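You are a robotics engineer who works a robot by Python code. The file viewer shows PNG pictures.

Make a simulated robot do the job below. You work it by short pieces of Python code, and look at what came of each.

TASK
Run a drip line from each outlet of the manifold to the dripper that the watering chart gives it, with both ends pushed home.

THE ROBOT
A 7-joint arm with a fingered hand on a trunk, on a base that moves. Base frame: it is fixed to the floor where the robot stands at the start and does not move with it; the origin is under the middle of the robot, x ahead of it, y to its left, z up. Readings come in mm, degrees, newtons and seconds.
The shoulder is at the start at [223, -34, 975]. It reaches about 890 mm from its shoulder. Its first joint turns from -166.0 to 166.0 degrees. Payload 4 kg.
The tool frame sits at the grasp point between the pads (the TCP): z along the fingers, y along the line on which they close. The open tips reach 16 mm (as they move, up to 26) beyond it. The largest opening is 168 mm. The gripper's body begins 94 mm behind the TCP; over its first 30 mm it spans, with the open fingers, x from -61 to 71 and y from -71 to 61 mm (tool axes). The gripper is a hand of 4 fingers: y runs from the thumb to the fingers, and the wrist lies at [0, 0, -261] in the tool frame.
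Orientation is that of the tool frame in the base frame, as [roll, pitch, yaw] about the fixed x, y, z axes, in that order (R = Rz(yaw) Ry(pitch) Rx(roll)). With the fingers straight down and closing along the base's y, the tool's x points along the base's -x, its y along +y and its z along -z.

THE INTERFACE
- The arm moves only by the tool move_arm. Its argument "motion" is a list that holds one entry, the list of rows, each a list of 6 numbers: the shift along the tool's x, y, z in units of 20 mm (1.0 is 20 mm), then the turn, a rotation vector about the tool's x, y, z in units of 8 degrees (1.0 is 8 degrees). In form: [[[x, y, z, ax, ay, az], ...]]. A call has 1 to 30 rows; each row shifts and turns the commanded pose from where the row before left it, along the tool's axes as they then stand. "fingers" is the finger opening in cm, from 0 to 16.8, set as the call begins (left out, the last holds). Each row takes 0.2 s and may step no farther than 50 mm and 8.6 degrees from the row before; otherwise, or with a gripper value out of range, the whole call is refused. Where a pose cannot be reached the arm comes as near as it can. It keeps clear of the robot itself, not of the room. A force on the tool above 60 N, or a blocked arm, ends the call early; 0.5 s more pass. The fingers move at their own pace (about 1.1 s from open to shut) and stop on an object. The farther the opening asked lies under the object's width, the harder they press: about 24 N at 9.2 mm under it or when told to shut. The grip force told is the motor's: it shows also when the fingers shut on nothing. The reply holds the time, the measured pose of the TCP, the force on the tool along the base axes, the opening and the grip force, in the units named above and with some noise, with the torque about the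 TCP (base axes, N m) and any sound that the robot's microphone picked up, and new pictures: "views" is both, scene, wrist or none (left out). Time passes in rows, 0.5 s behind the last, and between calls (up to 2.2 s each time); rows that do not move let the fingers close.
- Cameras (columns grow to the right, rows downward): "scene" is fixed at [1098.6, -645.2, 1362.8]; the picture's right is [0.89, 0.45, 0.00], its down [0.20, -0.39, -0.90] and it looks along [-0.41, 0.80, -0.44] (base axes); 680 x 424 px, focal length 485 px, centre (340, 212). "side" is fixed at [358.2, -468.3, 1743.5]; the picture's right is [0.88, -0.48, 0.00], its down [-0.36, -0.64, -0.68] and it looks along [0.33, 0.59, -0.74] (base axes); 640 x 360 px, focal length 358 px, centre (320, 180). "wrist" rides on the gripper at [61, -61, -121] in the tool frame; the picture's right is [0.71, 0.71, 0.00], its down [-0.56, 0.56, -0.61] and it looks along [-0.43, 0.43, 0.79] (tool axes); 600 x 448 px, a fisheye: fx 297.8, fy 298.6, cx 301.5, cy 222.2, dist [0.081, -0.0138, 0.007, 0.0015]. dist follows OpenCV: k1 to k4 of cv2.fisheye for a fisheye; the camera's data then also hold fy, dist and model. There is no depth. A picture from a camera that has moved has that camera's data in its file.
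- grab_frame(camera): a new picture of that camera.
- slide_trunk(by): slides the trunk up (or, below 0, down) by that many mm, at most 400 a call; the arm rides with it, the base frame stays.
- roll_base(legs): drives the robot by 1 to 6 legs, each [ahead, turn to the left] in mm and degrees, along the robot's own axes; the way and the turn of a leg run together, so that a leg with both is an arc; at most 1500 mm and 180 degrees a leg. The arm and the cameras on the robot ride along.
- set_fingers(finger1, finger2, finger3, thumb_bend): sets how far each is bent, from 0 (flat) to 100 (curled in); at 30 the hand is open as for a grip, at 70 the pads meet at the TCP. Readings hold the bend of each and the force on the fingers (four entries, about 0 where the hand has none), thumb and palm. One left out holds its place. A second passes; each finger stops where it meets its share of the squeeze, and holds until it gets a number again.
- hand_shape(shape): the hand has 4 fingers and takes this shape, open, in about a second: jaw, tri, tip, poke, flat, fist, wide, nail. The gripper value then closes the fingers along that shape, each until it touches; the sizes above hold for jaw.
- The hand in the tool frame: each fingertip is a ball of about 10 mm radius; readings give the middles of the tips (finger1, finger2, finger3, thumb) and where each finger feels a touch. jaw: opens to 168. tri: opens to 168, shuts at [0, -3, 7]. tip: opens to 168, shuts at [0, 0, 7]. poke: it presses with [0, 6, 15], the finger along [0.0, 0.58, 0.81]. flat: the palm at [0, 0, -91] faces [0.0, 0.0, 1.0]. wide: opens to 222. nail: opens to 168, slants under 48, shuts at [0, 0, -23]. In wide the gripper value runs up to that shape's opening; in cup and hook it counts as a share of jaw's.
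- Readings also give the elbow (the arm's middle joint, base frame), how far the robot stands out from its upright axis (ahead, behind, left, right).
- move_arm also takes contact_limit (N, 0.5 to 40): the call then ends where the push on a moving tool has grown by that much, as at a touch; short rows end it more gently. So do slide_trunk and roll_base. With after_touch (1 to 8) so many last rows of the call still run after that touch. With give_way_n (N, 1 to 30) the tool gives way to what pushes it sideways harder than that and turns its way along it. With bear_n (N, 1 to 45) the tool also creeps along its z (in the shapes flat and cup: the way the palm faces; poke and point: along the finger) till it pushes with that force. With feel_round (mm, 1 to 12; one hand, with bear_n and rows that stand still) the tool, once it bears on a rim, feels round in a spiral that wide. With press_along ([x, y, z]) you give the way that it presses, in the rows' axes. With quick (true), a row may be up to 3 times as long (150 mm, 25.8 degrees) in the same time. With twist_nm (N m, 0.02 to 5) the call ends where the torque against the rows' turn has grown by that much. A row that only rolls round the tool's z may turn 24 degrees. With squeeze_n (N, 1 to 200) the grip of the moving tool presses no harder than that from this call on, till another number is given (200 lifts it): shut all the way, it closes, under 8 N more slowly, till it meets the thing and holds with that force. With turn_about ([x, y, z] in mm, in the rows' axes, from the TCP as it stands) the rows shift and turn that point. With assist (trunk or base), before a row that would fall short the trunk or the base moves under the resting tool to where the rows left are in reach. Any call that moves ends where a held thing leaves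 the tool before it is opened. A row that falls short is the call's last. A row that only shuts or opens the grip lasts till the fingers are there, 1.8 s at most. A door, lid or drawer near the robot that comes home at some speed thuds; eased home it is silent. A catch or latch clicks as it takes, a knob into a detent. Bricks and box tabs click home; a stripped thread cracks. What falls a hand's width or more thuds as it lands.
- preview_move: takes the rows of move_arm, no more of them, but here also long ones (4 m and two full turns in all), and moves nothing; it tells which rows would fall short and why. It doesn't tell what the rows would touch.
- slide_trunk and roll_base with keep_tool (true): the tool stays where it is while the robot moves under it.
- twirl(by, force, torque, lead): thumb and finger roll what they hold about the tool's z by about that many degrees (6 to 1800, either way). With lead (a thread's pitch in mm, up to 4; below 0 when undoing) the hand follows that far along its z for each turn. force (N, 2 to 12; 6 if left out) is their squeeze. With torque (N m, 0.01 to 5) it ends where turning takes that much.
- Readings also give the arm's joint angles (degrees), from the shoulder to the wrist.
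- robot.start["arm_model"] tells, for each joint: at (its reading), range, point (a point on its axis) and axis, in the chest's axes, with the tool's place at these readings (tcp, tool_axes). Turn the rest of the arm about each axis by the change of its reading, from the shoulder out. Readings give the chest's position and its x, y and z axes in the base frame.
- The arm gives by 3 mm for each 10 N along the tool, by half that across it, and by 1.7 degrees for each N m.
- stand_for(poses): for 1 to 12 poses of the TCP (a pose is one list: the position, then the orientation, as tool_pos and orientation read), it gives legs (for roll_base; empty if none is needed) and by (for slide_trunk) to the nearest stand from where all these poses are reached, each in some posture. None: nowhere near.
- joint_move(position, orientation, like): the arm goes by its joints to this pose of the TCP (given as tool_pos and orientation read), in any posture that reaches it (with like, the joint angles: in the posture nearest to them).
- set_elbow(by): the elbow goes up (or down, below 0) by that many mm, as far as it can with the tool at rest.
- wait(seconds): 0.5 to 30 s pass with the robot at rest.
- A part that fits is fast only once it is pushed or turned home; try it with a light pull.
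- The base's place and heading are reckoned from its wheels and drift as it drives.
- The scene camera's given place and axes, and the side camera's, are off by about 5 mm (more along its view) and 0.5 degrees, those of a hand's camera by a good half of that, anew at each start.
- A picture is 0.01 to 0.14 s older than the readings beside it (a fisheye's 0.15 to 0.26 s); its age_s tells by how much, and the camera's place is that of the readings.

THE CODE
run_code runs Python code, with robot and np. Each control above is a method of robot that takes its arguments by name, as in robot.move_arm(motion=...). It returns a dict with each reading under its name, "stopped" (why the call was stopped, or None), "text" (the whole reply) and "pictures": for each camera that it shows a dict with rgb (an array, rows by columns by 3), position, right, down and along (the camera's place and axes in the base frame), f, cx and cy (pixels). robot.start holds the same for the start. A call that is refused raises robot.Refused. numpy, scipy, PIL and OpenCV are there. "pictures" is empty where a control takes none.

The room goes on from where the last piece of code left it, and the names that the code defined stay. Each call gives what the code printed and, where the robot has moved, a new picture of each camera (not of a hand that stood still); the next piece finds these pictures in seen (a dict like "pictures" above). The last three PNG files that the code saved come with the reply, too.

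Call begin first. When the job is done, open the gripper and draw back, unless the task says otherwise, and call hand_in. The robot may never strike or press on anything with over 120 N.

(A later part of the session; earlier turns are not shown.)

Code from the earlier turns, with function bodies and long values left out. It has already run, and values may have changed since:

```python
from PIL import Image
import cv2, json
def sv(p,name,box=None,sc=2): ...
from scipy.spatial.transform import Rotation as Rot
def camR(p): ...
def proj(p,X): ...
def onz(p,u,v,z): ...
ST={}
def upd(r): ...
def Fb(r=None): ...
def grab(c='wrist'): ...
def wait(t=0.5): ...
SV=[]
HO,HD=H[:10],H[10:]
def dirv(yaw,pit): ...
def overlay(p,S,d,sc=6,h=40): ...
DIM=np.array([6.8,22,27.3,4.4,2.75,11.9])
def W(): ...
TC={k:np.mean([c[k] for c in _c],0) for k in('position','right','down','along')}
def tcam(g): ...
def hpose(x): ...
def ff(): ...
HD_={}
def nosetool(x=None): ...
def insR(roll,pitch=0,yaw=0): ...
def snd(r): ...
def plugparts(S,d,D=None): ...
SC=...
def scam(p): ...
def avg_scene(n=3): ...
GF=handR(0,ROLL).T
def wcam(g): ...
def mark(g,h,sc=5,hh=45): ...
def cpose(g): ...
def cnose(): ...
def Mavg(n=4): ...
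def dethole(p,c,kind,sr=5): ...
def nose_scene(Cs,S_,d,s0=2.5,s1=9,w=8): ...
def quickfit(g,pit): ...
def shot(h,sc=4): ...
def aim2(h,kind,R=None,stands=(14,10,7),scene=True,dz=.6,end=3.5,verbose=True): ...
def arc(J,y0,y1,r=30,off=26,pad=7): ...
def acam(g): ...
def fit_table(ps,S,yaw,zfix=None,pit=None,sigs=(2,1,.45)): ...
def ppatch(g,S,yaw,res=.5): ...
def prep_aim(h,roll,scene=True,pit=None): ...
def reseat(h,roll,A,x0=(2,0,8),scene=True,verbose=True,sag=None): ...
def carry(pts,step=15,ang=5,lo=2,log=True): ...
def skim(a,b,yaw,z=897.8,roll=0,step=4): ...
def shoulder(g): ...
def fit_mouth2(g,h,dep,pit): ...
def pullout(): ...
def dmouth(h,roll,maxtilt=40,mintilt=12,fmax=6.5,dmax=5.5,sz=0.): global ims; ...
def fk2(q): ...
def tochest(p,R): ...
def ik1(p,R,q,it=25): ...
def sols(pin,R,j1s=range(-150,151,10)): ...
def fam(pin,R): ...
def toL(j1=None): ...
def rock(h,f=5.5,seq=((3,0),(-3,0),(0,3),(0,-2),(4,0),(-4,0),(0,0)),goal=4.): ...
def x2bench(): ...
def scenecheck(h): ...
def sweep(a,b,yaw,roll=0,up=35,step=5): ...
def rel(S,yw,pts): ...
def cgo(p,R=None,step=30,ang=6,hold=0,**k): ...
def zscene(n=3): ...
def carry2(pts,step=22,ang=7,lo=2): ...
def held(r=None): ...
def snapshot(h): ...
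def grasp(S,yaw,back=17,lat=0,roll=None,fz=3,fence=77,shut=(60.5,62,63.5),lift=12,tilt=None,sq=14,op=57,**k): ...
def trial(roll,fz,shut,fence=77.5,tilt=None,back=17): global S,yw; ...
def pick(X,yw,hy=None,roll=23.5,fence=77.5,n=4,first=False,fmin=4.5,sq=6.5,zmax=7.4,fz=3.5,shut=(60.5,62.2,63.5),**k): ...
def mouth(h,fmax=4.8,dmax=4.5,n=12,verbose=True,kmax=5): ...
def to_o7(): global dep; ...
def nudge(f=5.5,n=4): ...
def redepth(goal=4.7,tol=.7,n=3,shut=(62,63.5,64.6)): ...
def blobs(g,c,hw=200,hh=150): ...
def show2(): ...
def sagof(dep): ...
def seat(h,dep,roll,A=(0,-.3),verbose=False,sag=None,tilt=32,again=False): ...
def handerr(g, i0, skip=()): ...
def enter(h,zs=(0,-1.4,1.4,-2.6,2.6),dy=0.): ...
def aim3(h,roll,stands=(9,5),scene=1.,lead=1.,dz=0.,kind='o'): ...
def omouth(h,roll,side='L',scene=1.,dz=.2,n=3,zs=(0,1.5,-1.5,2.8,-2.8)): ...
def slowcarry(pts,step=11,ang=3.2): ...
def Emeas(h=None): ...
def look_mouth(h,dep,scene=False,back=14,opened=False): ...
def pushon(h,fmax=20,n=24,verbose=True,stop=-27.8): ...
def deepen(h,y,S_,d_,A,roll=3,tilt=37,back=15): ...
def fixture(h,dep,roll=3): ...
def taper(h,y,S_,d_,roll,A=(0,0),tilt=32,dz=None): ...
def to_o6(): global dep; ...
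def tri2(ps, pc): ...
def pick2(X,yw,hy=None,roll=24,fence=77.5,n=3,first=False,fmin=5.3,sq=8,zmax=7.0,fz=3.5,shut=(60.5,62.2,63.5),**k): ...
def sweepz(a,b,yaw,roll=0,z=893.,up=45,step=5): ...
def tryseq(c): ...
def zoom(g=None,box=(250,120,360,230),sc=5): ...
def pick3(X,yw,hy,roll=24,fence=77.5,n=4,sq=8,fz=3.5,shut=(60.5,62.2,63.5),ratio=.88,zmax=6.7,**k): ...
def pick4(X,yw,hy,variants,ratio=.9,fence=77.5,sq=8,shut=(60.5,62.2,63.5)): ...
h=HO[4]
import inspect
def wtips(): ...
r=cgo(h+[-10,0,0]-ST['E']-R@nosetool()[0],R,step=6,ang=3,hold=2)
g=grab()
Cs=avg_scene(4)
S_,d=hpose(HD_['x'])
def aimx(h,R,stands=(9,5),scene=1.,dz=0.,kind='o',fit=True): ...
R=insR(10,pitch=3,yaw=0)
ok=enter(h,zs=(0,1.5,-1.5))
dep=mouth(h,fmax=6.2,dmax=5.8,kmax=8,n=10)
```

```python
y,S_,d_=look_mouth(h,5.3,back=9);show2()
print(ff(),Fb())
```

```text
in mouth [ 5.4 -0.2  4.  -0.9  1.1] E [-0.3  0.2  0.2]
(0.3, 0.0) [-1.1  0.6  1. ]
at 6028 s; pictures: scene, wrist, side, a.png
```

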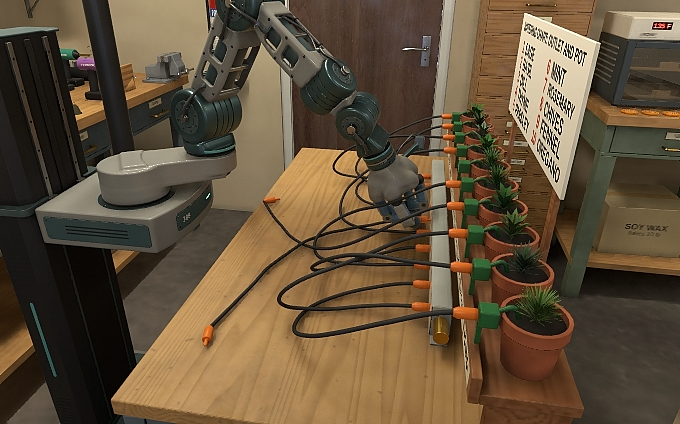

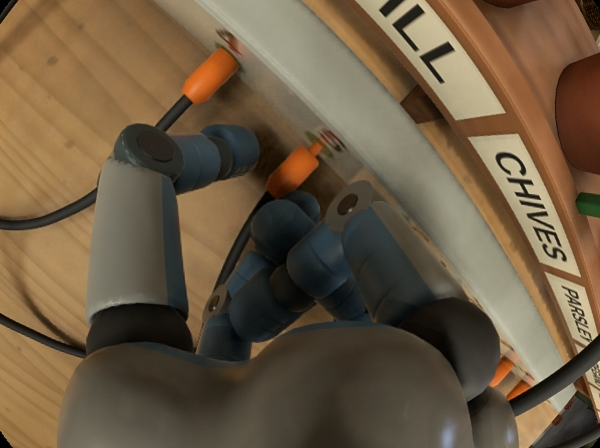

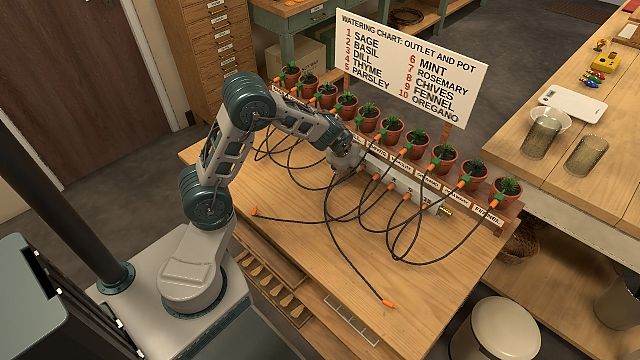

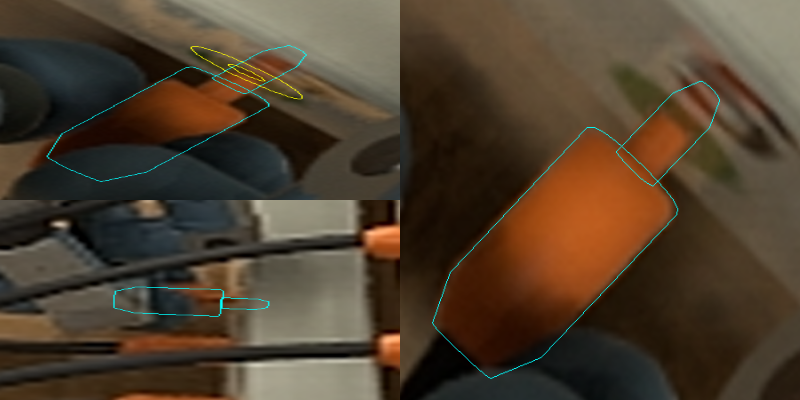

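```python
y[2]=2.;d_=dirv(y[1],y[2]);S_=h+(y[0]-DIM[5])*d_
ok=deepen(h,y,S_,d_,(0,0),roll=9,back=16.5);M=Mavg(3);print('deep',ok,ff(),Fb(),M,ST['r']['bend'])
sv(zoom(),'a.png',None,1)
```

```text
touch [  0.8  -6.9  -0.8   1.9 -20.1   5.8] (11.6, 12.8) [-1.5  1.7  1. ]
   nudged [-5.4  1.7  0.7]
   touch [  0.7  -6.7  -3.    2.  -20.3   5.1] (11.8, 12.4) [-0.1  2.1  0.4]
deep True (11.6, 12.4) [0.4 2.4 0.3] [  1.   -6.9  -3.3   2.2 -19.7   4.9] [100.0, 87.0, 77.0, 64.0]
at 6052 s; pictures: scene, wrist, side, a.png
```

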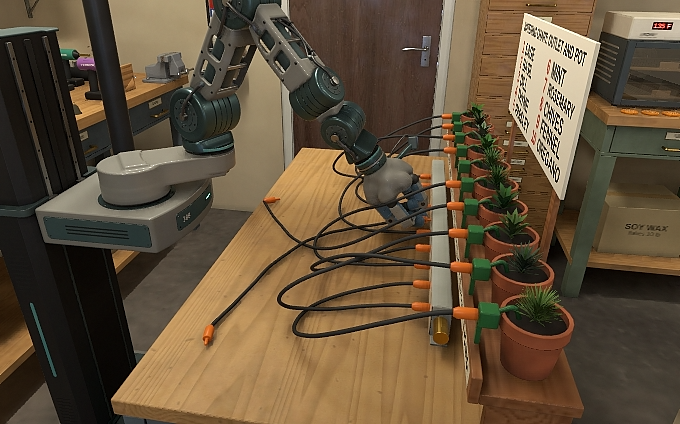

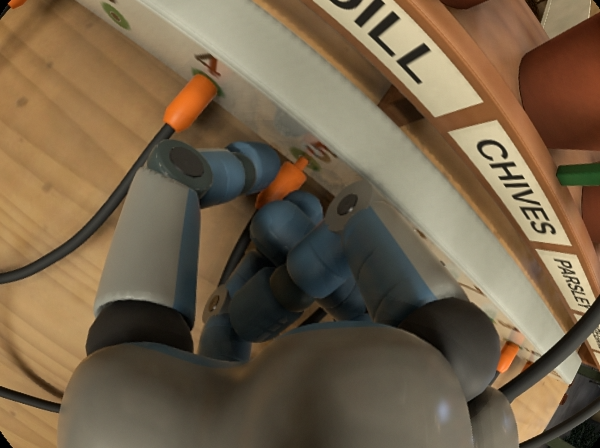

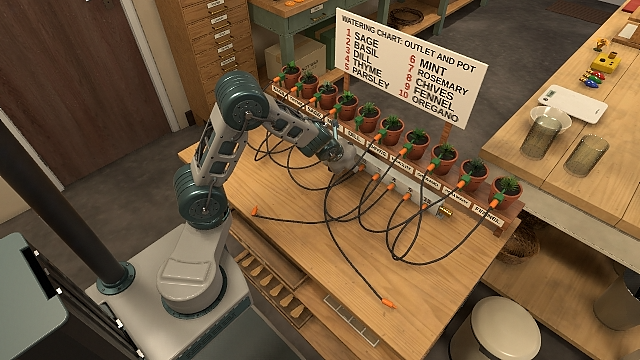

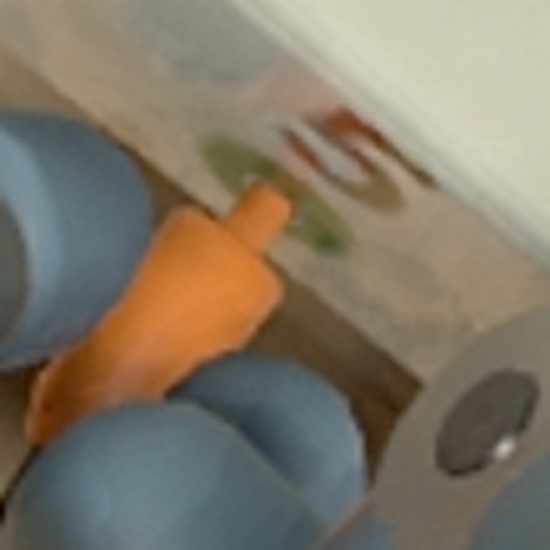

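```python
CAL=dict(cp=ST['cp']-h,cR=ST['cR'].copy(),p=ST['p']-h,R=ST['R'].copy())
for i in range(2): cgo(ST['cp']+[-3,0,0],hold=1);print(Fb(),ff())
cgo(ST['cp']+[-8,0,0],step=4,hold=2);print(Fb(),ff())
M=Mavg(3);M=(M[:3]+M[3:])/2;HD_['M']=M;HD_['x']=np.r_[GF.T@M,-2,-5,15.];g=grab();Cs=avg_scene(4);quickfit(g,-5);quickfit(g,-5)
S_,d=hpose(HD_['x']);z=nose_scene(Cs,g['tp']+g['tR']@S_,g['tR']@d)
print(HD_['x'],'scene dz',z,'nose',g['tp']+g['tR']@nosetool()[0]-h,np.degrees((g['tR']@d)[1:]),'E',ST['p']-ST['cp'],cpose(g)[0]-ST['cp'])
sv(np.hstack([overlay(tcam(g),S_,d,6,35),cv2.resize(overlay(scam(Cs),g['tp']+g['tR']@S_,g['tR']@d,10,21),(420,420)),cv2.resize(mark(g,h,3,50),(420,420))]),'a.png',None,1)
```

```text
[4.3 1.4 0.4] (11.4, 12.2)
[1.  0.8 0.2] (12.9, 11.7)
[0.  0.1 0.4] (12.8, 11.7)
Traceback (most recent call last):
  File "code394", line 6, in <module>
    print(HD_['x'],'scene dz',z,'nose',g['tp']+g['tR']@nosetool()[0]-h,np.degrees((g['tR']@d)[1:]),'E',ST['p']-ST['cp'],cpose(g)[0]-ST['cp'])
                                                                                                                        ~~~~~^^^
  File "code81", line 9, in cpose
    c=cal(g);Rt=camR(c).T@camR(tcam(g));return c['position']-Rt@TC['position'],Rt
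  File "code12", line 7, in cal
    q['position']=p['position']+Rc@c[:3];Rn=Rc@Rot.from_rotvec(np.radians(c[3:6])).as_matrix()
                                   ~^^^^
KeyError: slice(None, 3, None)
at 6056 s; pictures: scene, wrist, side
```

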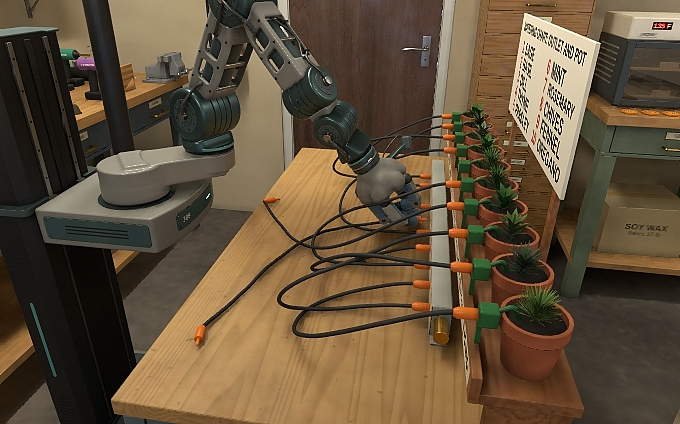

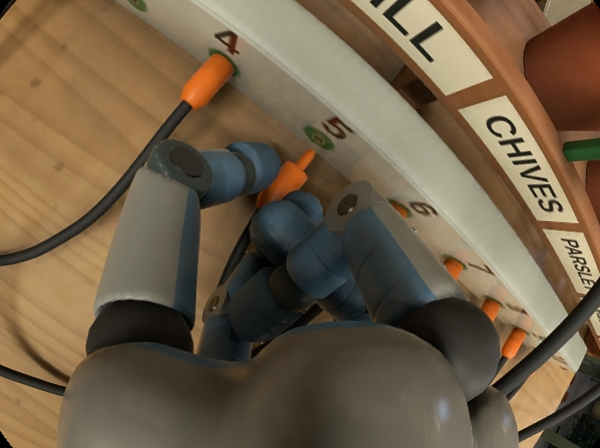

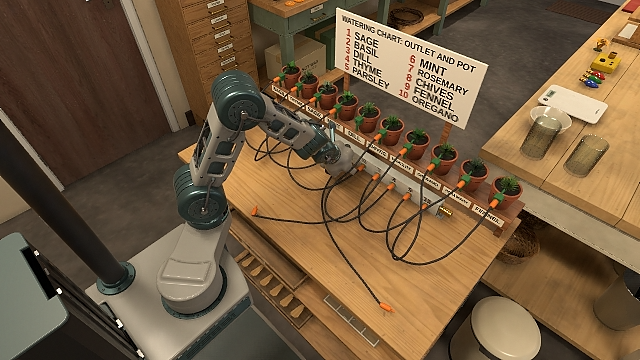

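```python
REF5=CAL
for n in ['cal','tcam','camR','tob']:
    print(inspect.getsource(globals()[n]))
np.set_printoptions(precision=4,suppress=True)
print({k:v for k,v in TC.items() if k!='rgb'})
print('SC',SC)
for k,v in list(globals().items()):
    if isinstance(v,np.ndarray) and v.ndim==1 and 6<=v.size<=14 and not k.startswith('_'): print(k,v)
import linecache
hits=[]
for k,v in list(linecache.cache.items()):
    if len(v)>2:
        for l in v[2]:
            if 'CAL' in l and 'HCAL' not in l: hits.append((k,l[:260]))
for x in hits: print(x)
np.set_printoptions(precision=1,suppress=True)
```

```text
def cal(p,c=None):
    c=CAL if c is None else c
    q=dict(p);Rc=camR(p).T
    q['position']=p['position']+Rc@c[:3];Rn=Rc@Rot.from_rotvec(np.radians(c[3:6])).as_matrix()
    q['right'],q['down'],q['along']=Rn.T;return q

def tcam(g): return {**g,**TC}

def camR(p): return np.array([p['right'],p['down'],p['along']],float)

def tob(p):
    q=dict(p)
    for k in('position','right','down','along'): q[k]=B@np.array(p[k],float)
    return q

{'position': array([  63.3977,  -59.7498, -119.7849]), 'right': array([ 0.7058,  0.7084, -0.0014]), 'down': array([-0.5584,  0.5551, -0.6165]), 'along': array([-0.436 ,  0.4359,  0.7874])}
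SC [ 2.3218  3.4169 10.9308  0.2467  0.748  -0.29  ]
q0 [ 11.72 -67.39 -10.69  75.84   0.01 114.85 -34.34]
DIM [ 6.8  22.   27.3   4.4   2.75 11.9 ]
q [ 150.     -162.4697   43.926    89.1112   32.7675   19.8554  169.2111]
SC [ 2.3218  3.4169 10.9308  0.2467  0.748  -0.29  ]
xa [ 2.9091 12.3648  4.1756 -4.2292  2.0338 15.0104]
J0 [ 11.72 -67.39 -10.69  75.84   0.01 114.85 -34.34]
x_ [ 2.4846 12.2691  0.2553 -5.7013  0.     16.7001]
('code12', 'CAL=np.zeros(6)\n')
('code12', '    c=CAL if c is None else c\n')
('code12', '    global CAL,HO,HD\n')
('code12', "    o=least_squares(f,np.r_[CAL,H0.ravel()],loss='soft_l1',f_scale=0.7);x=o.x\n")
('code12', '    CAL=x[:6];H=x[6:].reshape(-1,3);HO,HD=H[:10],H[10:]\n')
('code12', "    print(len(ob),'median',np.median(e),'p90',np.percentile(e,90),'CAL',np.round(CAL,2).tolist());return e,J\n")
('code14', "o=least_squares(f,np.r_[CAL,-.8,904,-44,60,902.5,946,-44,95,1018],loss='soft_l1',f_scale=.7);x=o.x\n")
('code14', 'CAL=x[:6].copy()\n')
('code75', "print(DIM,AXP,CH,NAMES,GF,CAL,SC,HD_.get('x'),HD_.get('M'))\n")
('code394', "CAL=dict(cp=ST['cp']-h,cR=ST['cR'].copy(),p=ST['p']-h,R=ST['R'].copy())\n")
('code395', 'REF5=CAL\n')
at 6056 s; pictures: none, as the robot has not moved
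```

```python
def reco(L):
    Rn=Rot.from_matrix([g_['tR'].T@camR(g_).T for g_ in L]).mean().as_matrix();pn=np.mean([g_['tR'].T@(g_['position']-g_['tp']) for g_ in L],0)
    Rc=Rot.from_matrix(camR(TC).T).as_matrix()
    return np.r_[Rn.T@(TC['position']-pn),np.degrees(Rot.from_matrix(Rn.T@Rc).as_rotvec())],pn
np.set_printoptions(precision=3,suppress=True)
print(len(SV),set(p_.get('name') for p_ in SV))
print(reco(SV))
L_=[]
for i in range(12): wait(.5);L_.append(grab())
print(reco(L_))
np.set_printoptions(precision=1,suppress=True)
```

```text
29 {'wrist'}
(array([ 2.483, -1.301,  0.232, -0.128, -0.008,  0.145]), array([  61.017,  -60.88 , -120.768]))
(array([ 3.523, -0.878,  0.83 , -0.104,  0.009,  0.016]), array([  60.781,  -62.118, -120.975]))
at 6062 s; pictures: scene, wrist, side
```

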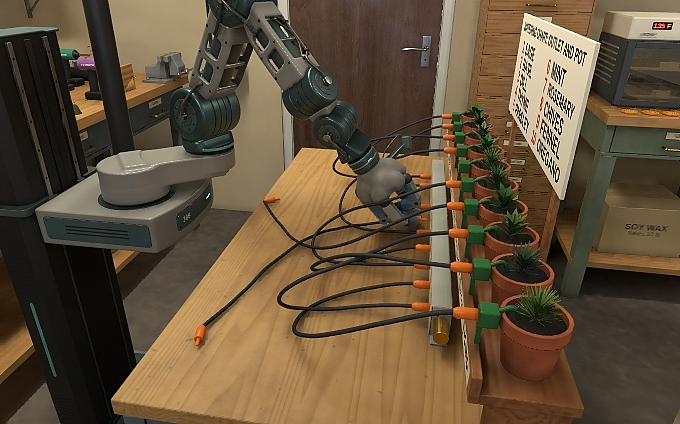

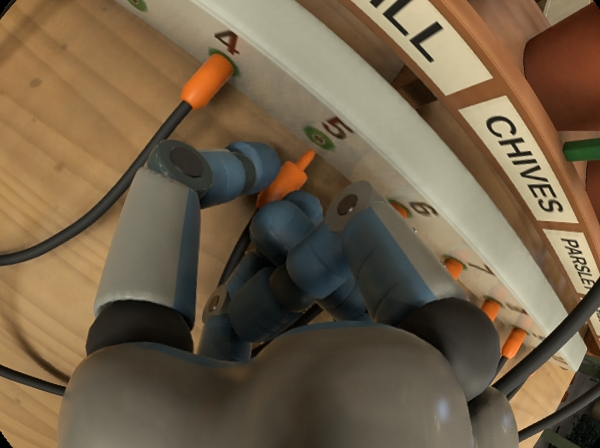

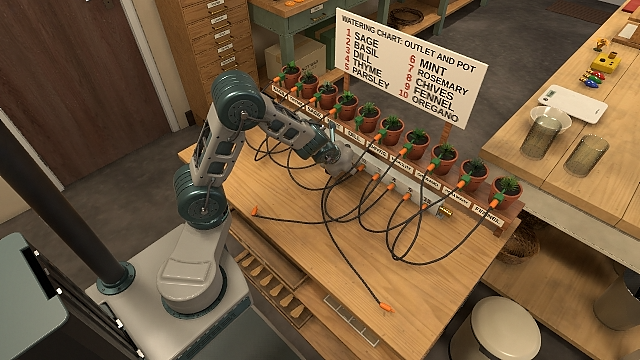

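```python
CAL=reco(SV)[0];CAL_SAVE=CAL.copy();SC_SAVE=SC.copy()
def look3(h,name='a.png',fit=True,n=4):
    g=grab();Cs=avg_scene(n)
    if fit: quickfit(g,HD_['x'][4])
    S_,d=hpose(HD_['x']);p_,R_=cpose(g);tp=(p_+g['tp'])/2;tR=Rot.from_matrix([R_,g['tR']]).mean().as_matrix();z=nose_scene(Cs,tp+tR@S_,tR@d)
    print(HD_['x'],'scene dz',round(z,1),'nose',tp+tR@nosetool()[0]-h,np.degrees((tR@d)[1:]),'E',g['tp']-ST['cp'],p_-ST['cp'],'F',Fb(),ff())
    sv(np.hstack([overlay(tcam(g),S_,d,6,35),cv2.resize(overlay(scam(Cs),tp+tR@S_,tR@d,10,21),(420,420)),cv2.resize(mark(g,h,3,50),(420,420))]),name,None,1);return g,Cs,z
g,Cs,z=look3(h);G5=g
```

```text
[ 1.8 12.4  5.1 -0.7 -5.  14.6] scene dz -1.8 nose [-8.8 -0.2  1.8] [-3.2  2.3] E [0.5 0.9 0.7] [0.1 2.1 0.9] F [ 0.8  0.4 -0. ] (12.8, 11.7)
at 6062 s; pictures: a.png
```

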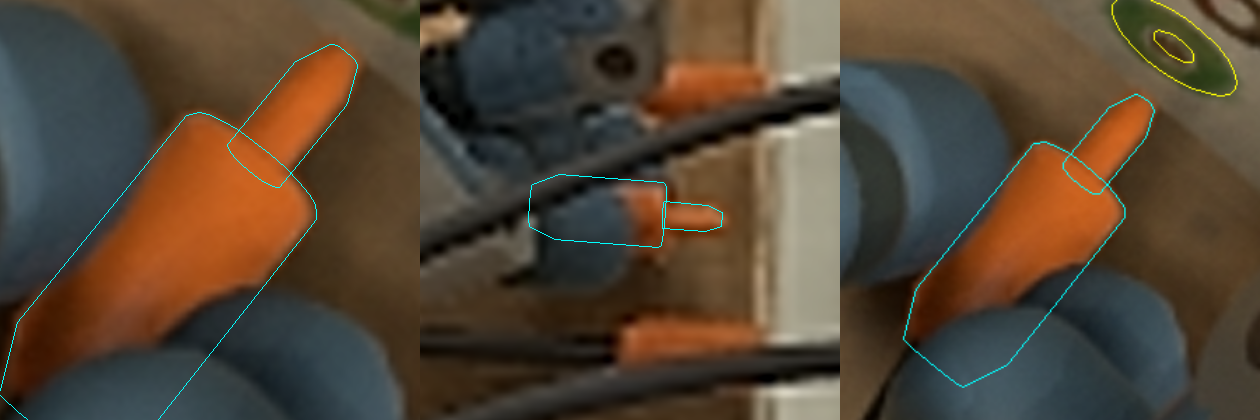

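```python
HD_['x'][2]=3.5;quickfit(G5,-5);quickfit(G5,-5);X5=HD_['x'].copy();print(X5,G5['tp']+G5['tR']@nosetool()[0]-h,'cmd nose',ST['cp']+ST['cR']@nosetool()[0]-h)
slowcarry([([845,-5,910],0,9,36),([830,36,919],5,10,35),([828,75,920],5,10,35)],step=9,ang=3)
print(Fb(),ST['r']['finger forces']);g=grab();quickfit(g,-5);print(HD_['x'])
```

```text
[ 1.8 12.6  3.5 -0.9 -5.  14.9] [-8.1 -1.   0.1] cmd nose [-8.6 -1.9 -0.6]
   c 0 (12.7, 11.7) [[1.1, -7.1, -3.5], [1.9, -18.9, 5.6]]
   c 5 (13.0, 11.8) [[1.1, -6.8, -2.4], [1.9, -20.0, 4.9]]
   c 5 (13.2, 11.7) [[1.5, -6.5, -4.0], [2.3, -19.3, 4.9]]
[0.7 0.5 0.1] [0.0, 0.0, 13.2, 0.1, 11.7, 0.0]
[ 1.8 12.6  3.5 -0.4 -5.  15.2]
at 6067 s; pictures: scene, wrist, side
```

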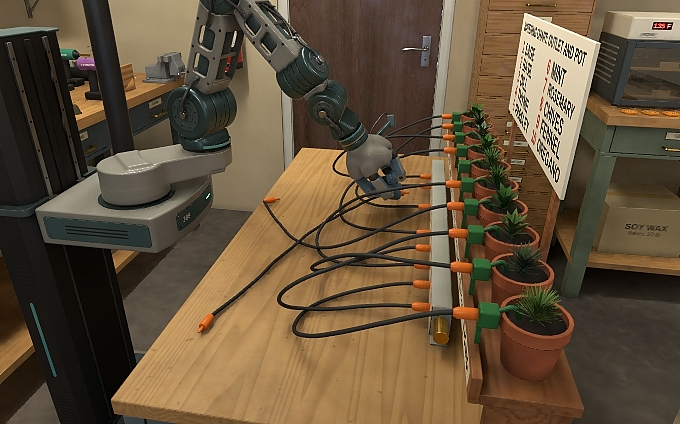

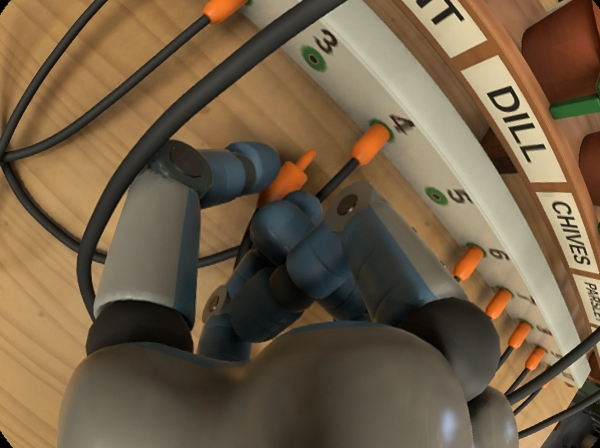

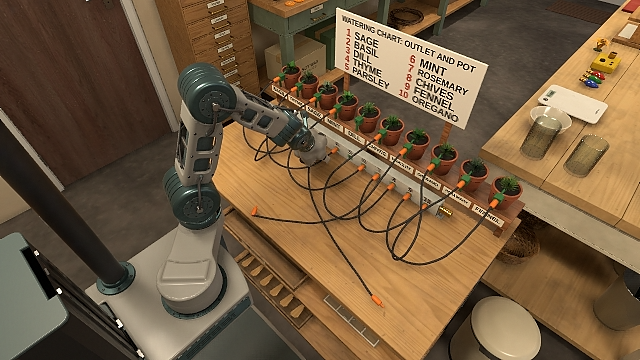

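```python
h=HO[2].copy();R5=REF5['cR'];cp5=REF5['cp']
HD_['x']=X5.copy()
slowcarry([([836,108,913],2,9,36)],step=9,ang=3)
r=cgo(h+cp5+[-42,0,0],R5,step=5,ang=3,hold=2);held(r)
g,Cs,z=look3(h)
cam=wcam(g);m,uv,X=dethole(cam,h,'o',sr=7);print(m,X-h)
```

```text
c 2 (13.0, 11.8) [[0.5, -7.2, -3.5], [1.7, -18.5, 4.4]]
[ 1.8 12.3  3.5 -1.4 -5.  14.8] scene dz 1.4 nose [-35.6  -1.1   0.2] [-3.9  2.5] E [ 1.   0.9 -0.8] [1.2 1.6 2.1] F [ 0.4 -0.5  0. ] (13.3, 11.8)
0.96 [ 0.   0.4 -2.7]
at 6070 s; pictures: scene, wrist, side, a.png
```

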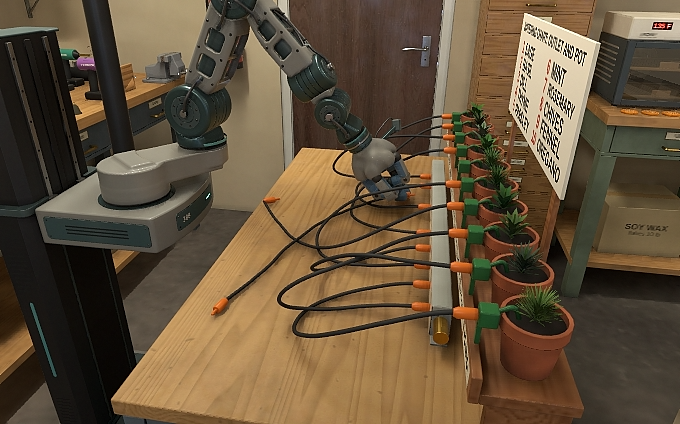

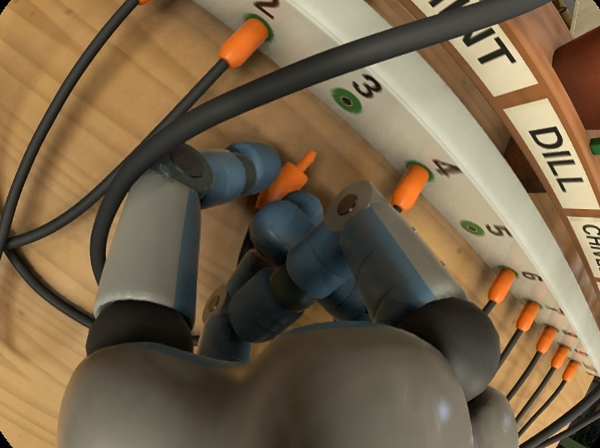

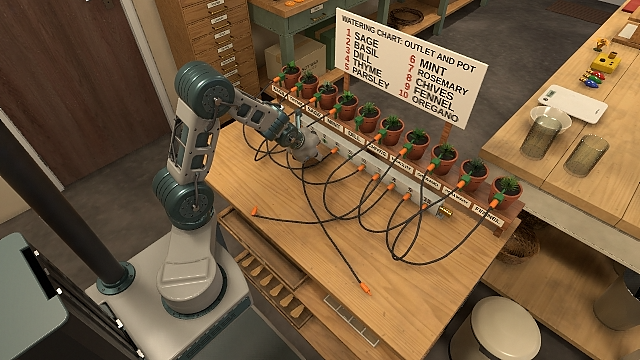

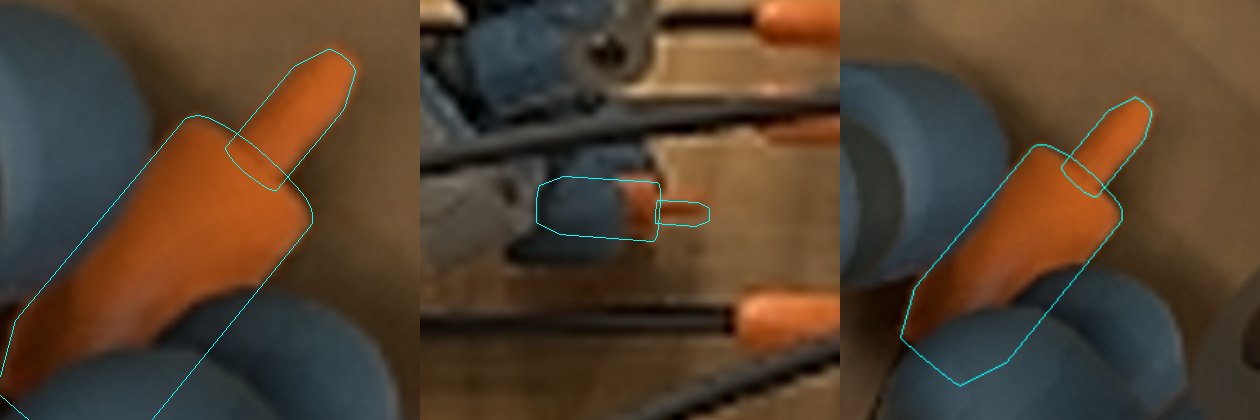

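```python
print('ref',dethole(wcam(G5),HO[4],'o',sr=7)[:2],G5['tp']-HO[4])
off=np.array([0,.3,-1.]);ims_=[]
for a in (-28,-20,-14):
    r=cgo(h+cp5+[a,0,0]+off,R5,step=5,ang=3,hold=2);held(r)
    g,Cs,z=look3(h,fit=False);cam=wcam(g);m,uv,X=dethole(cam,h,'o',sr=7);print('   hole',m,uv,X-h,g['tp']-h)
    ims_.append(np.array(Image.open('a.png')))
sv(np.vstack(ims_),'a.png',None,.9)
```

```text
ref (0.9, array([318.2, 138.3])) [-36.9 -12.4  -1.5]
[ 1.8 12.3  3.5 -1.4 -5.  14.8] scene dz 1.8 nose [-22.4  -1.3  -0.4] [-3.8  2.5] E [0.9 0.3 1.1] [-0.   1.1  0.9] F [0.1 0.1 0.5] (13.9, 11.8)
   hole 0.54 [333.7 118.1] [ 0.  -0.  -0.2] [-50.6 -12.6  -2.1]
[ 1.8 12.3  3.5 -1.4 -5.  14.8] scene dz 2.9 nose [-14.   -0.8  -0.8] [-3.8  2.6] E [0.5 0.2 0.2] [0.9 2.3 0.9] F [ 0.1 -0.1  0.4] (13.7, 11.8)
   hole 0.33 [313.9 124.9] [ 0.   5.2 -6.8] [-42.9 -12.8  -3. ]
[ 1.8 12.3  3.5 -1.4 -5.  14.8] scene dz 3.2 nose [-8.2 -0.8 -2.3] [-3.8  2.5] E [ 0.2  0.8 -1. ] [ 1.1  1.5 -0.8] F [-0.7 -0.2  0.4] (13.2, 11.8)
   hole 0.44 [320.2 135.5] [ 0.   1.2 -0.2] [-37.3 -12.2  -4.2]
at 6078 s; pictures: scene, wrist, side, a.png
```

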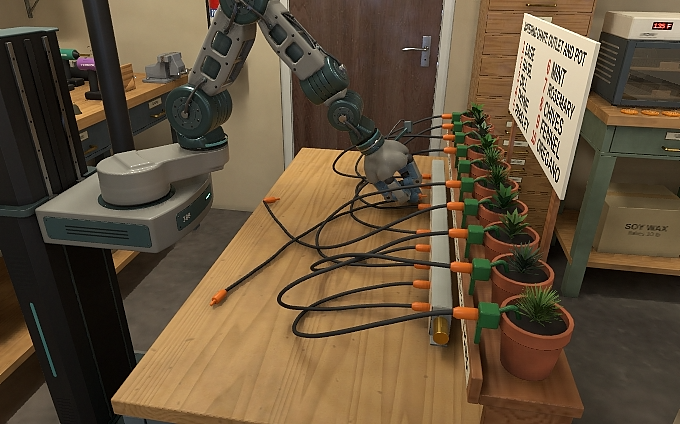

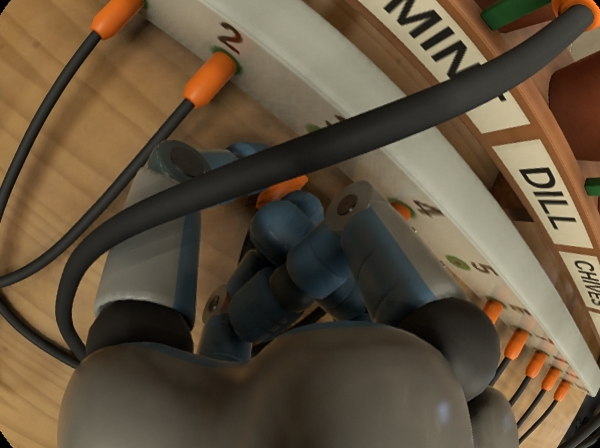

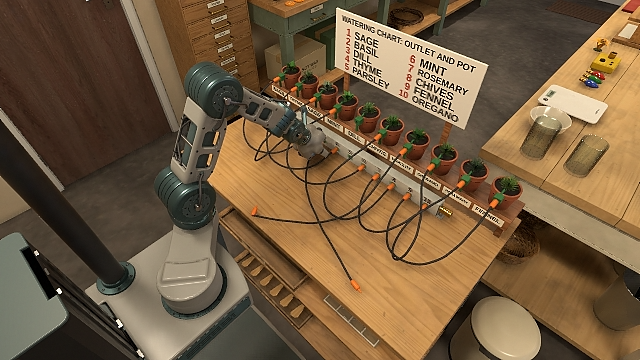

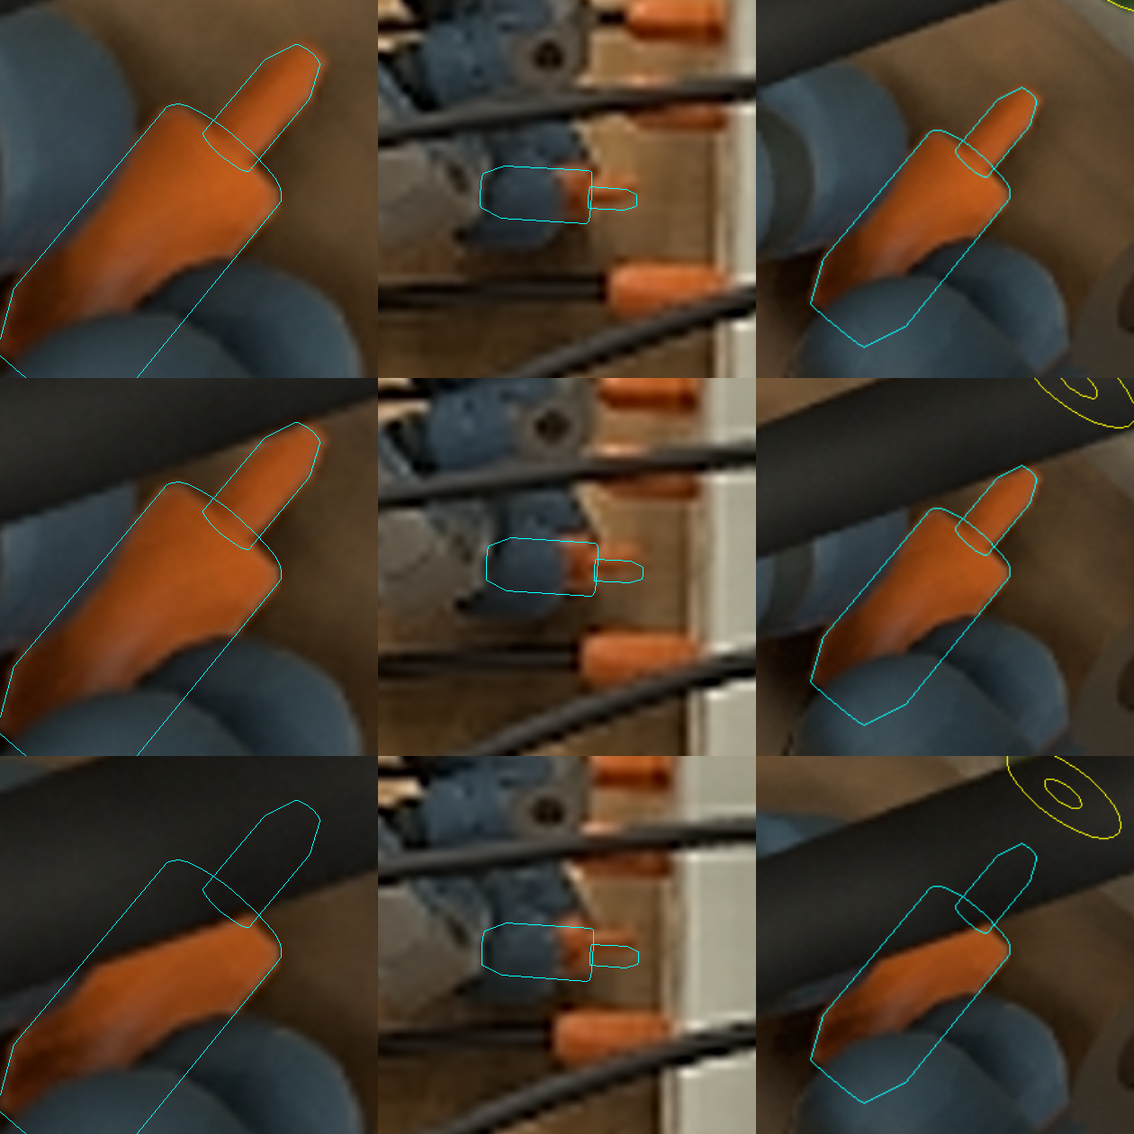

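```python
Cs=avg_scene(4)
for i in (0,1,3,5,6): print('o',i+1,round(nose_scene(Cs,HO[i],np.array([1.,0,0]),s0=-16,s1=-8,w=11),1))
off=np.array([0,.6,-1.6])
r=cgo(h+cp5+[-9,0,0]+off,R5,step=5,ang=3,hold=2);held(r)
g,Cs,z=look3(h,fit=False);cam=wcam(g);m,uv,X=dethole(cam,h,'o',sr=7);print('   hole',m,uv,X-h,g['tp']-h)
```

```text
o 1 2.4
o 2 -2.8
o 4 4.3
o 6 6.0
o 7 1.6
[ 1.8 12.3  3.5 -1.4 -5.  14.8] scene dz 3.4 nose [-3.  -1.  -2.1] [-3.8  2.6] E [0.1 0.2 0.6] [ 1.4  1.2 -0.8] F [-0.2 -0.1  0.2] (13.5, 11.9)
   hole -1 [326.8 152.7] [ 0. -7.  1.] [-32.4 -12.5  -3.2]
at 6083 s; pictures: scene, wrist, side, a.png
```

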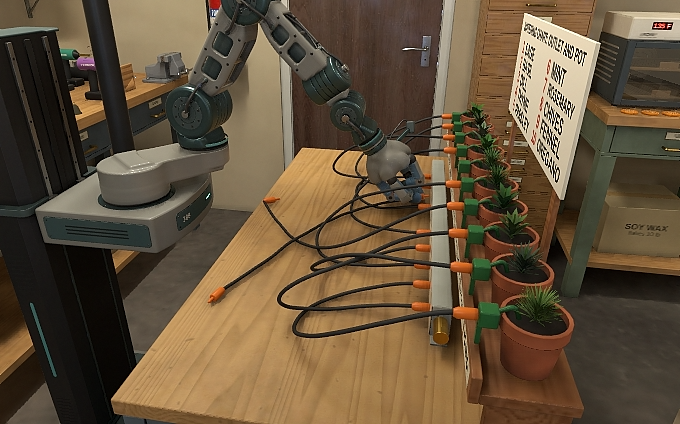

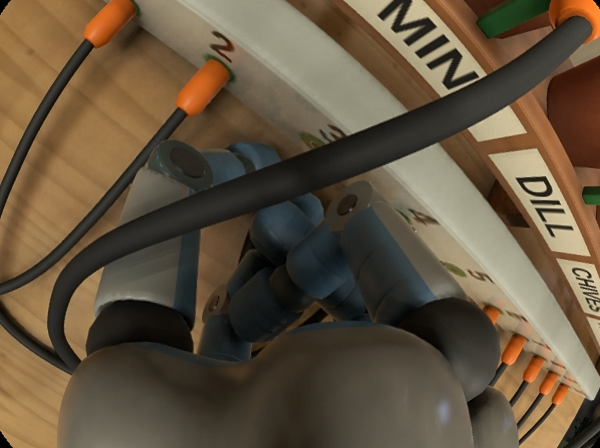

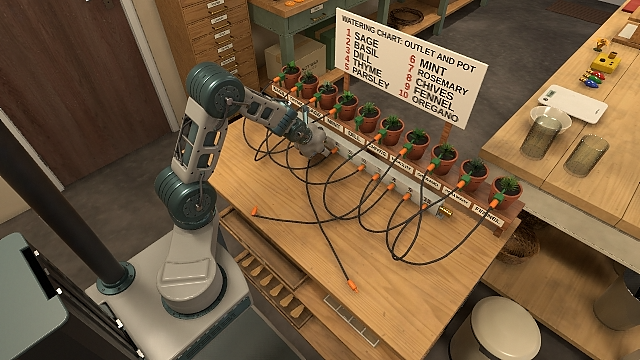

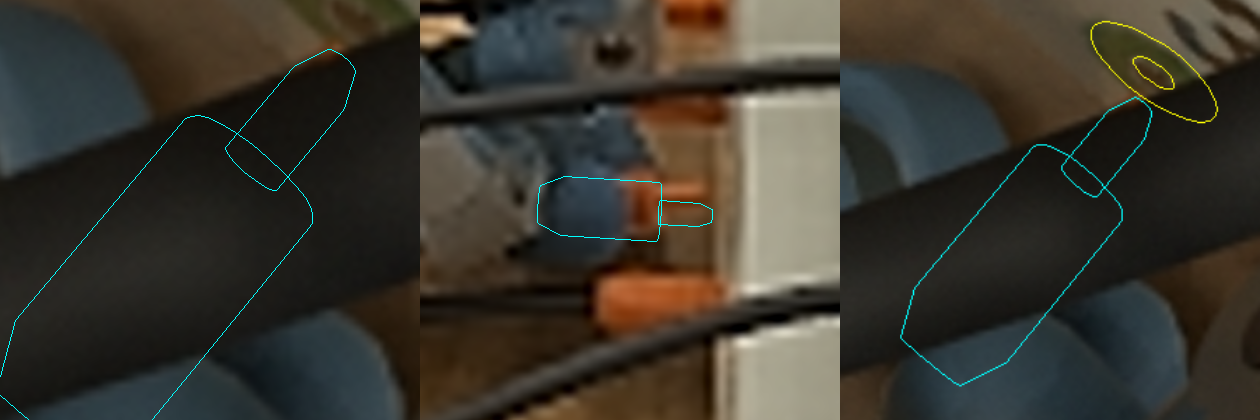

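```python
Cs=avg_scene(6);c=scam(Cs);sc=12;x0,y0,x1,y1=395,165,445,255
im=cv2.warpAffine(Cs['rgb'],np.array([[sc,0,-x0*sc],[0,sc,-y0*sc]],float),((x1-x0)*sc,(y1-y0)*sc),flags=cv2.INTER_CUBIC);im2=im.copy()
for i in (0,1,2,3,5):
    for P in plugparts(HO[i]+([-DIM[5]-3,0,0] if i==2 else [0,0,0]),np.array([1.,0,0]))[:2 if i==2 else 1]:
        q=(proj(c,P)-[x0,y0])*sc;cv2.polylines(im2,[cv2.convexHull(q.round().astype(np.int32))],True,(0,255,255),1)
sv(np.hstack([im,im2]),'a.png',None,1)
```

```text
at 6086 s; pictures: a.png
```

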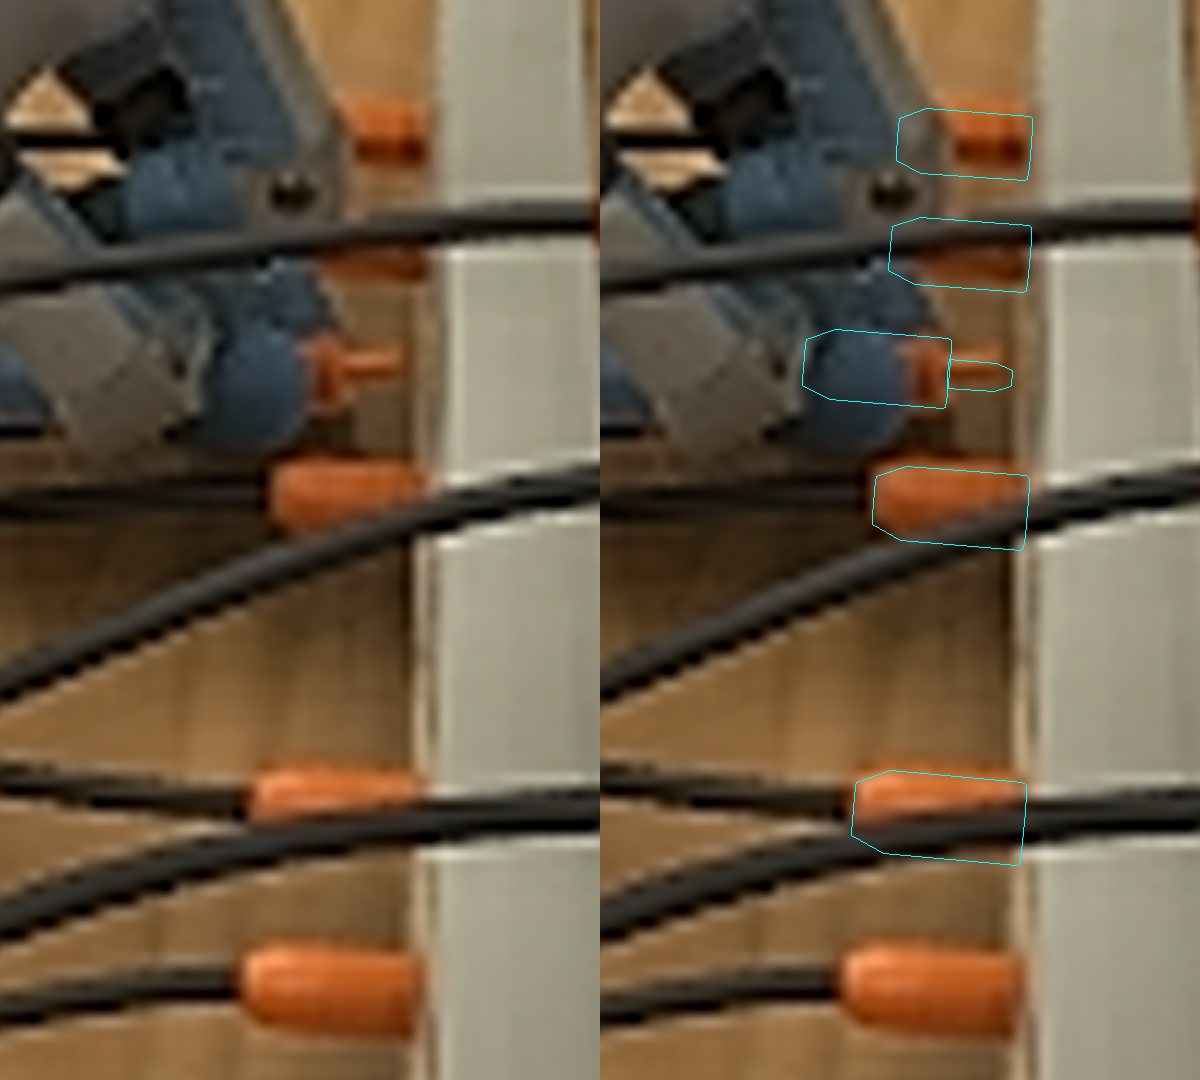

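```python
off=np.array([0,.8,-1.4]);ims_=[]
for a in (-6,-4.5,-3.2,-2.2):
    r=cgo(h+cp5+[a,0,0]+off,R5,step=3,hold=3);held(r);F=Fb();print(a,F,ff(),ST['p']-h-REF5['p'],ST['r']['touch'][2:])
    ims_.append(zoom(sc=3))
    if F[0]<-4: break
sv(np.hstack(ims_),'a.png',None,1)
```

```text
-6 [-0.4 -0.3 -0.2] (13.9, 11.8) [-3.2 -0.  -1.6] [[2.0, -6.7, -3.8], [1.1, -18.7, 5.0]]
-4.5 [-1.2 -0.1 -0.9] (13.1, 11.9) [-3.1 -0.3 -0.3] [[2.7, -6.5, -3.8], [1.6, -18.9, 4.8]]
-3.2 [-1.9  1.4 -1.9] (11.9, 12.3) [-1.8  0.4 -1.1] [[0.7, -7.1, -5.5], [0.7, -19.3, 4.7]]
-2.2 [-2.8  1.2 -1.4] (11.9, 12.2) [-0.5 -0.4 -1.4] [[0.6, -7.1, -4.7], [1.8, -18.8, 4.4]]
at 6092 s; pictures: scene, wrist, side, a.png
```

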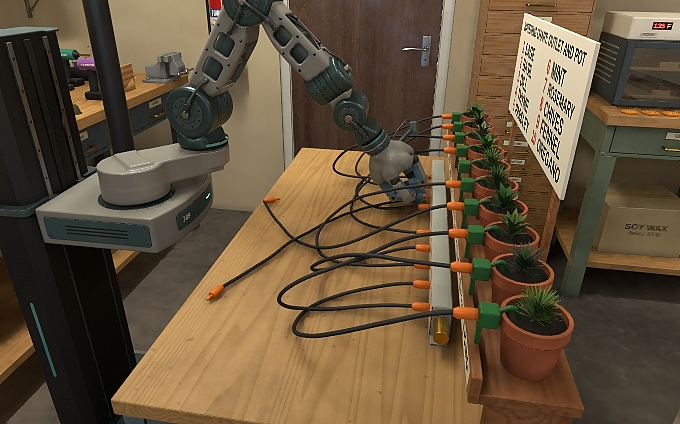

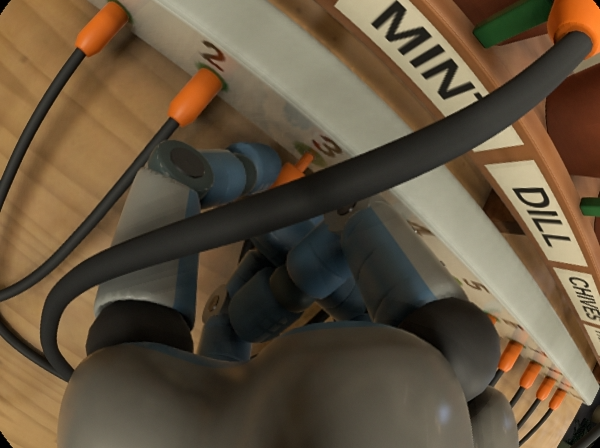

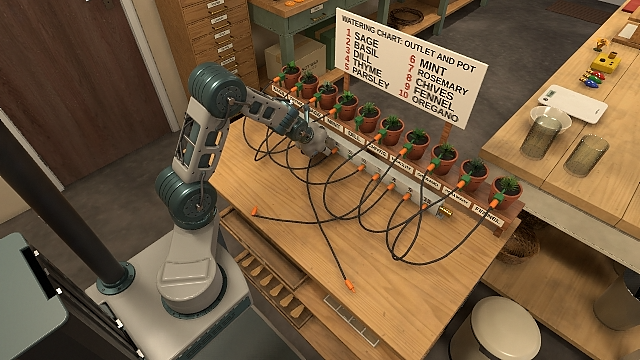

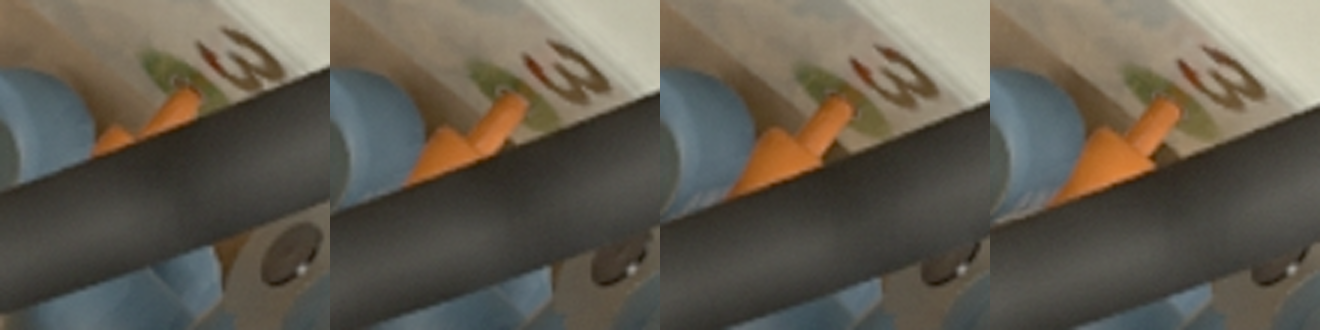

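```python
c=ST['cp']+[0,.5,-.5];ims_=[];wz=[0,.7,-.6,.9,-.8,.6,-.5,0];wy=[0,0,.4,-.3,0,.3,-.3,0]
for i in range(8):
    F=Fb();c[0]+=1.2 if F[0]>-5 else (.8 if F[0]>-7 else (.3 if F[0]>-8.2 else -.1))
    if abs(F[1])>.8: c[1]+=np.clip(F[1]*.2,-.4,.4)
    r=cgo(c+[0,wy[i],wz[i]],step=3,hold=2);F=Fb();print(c-h-cp5,F,ff(),ST['p']-h-REF5['p'],ST['r']['touch'][2:],snd(r))
    if i%2: ims_.append(zoom(sc=3))
    if min(ff())<5 or r['stopped']: break
sv(np.hstack(ims_),'a.png',None,1)
```

```text
[-1.   1.5 -1.9] [-4.1  0.4 -0.5] (12.8, 11.8) [ 0.1 -0.1 -1.6] [[2.0, -7.1, -4.2], [1.5, -18.9, 4.5]] []
[ 0.2  1.5 -1.9] [-7.7 -0.  -0.7] (13.3, 12.2) [ 0.8 -0.2 -1.7] [[2.6, -7.2, -3.9], [1.2, -19.2, 5.2]] []
[ 0.5  1.5 -1.9] [-6.9 -0.1 -0.3] (10.4, 8.5) [ 1.4 -0.2 -2.1] [[2.1, -7.4, -2.7], [1.6, -18.8, 4.1]] []
[ 1.3  1.5 -1.9] [-5.6  0.8 -1.2] (11.8, 11.8) [ 1.5  0.5 -1.2] [[3.5, -5.9, -0.8], [2.1, -17.8, 5.3]] []
[ 2.1  1.5 -1.9] [-5.8  0.8  0.7] (11.8, 11.5) [ 0.5  0.1 -2.1] [[2.8, -6.2, -1.8], [1.0, -18.1, 4.8]] []
[ 2.9  1.5 -1.9] [-7.9  1.1 -0.9] (12.0, 11.9) [ 0.6  0.1 -1.7] [[2.8, -5.9, -1.8], [1.2, -18.2, 5.4]] []
[ 3.2  1.8 -1.9] [-8.5  0.3  0.5] (12.2, 11.6) [ 2.2 -0.6 -2.8] [[2.3, -6.7, -2.3], [0.4, -17.6, 4.2]] []
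[ 3.1  1.8 -1.9] [-7.8  0.6  0.2] (12.3, 11.7) [ 2.2 -0.6 -2.8] [[3.0, -6.0, -2.0], [1.8, -17.7, 3.9]] []
at 6099 s; pictures: scene, wrist, side, a.png
```

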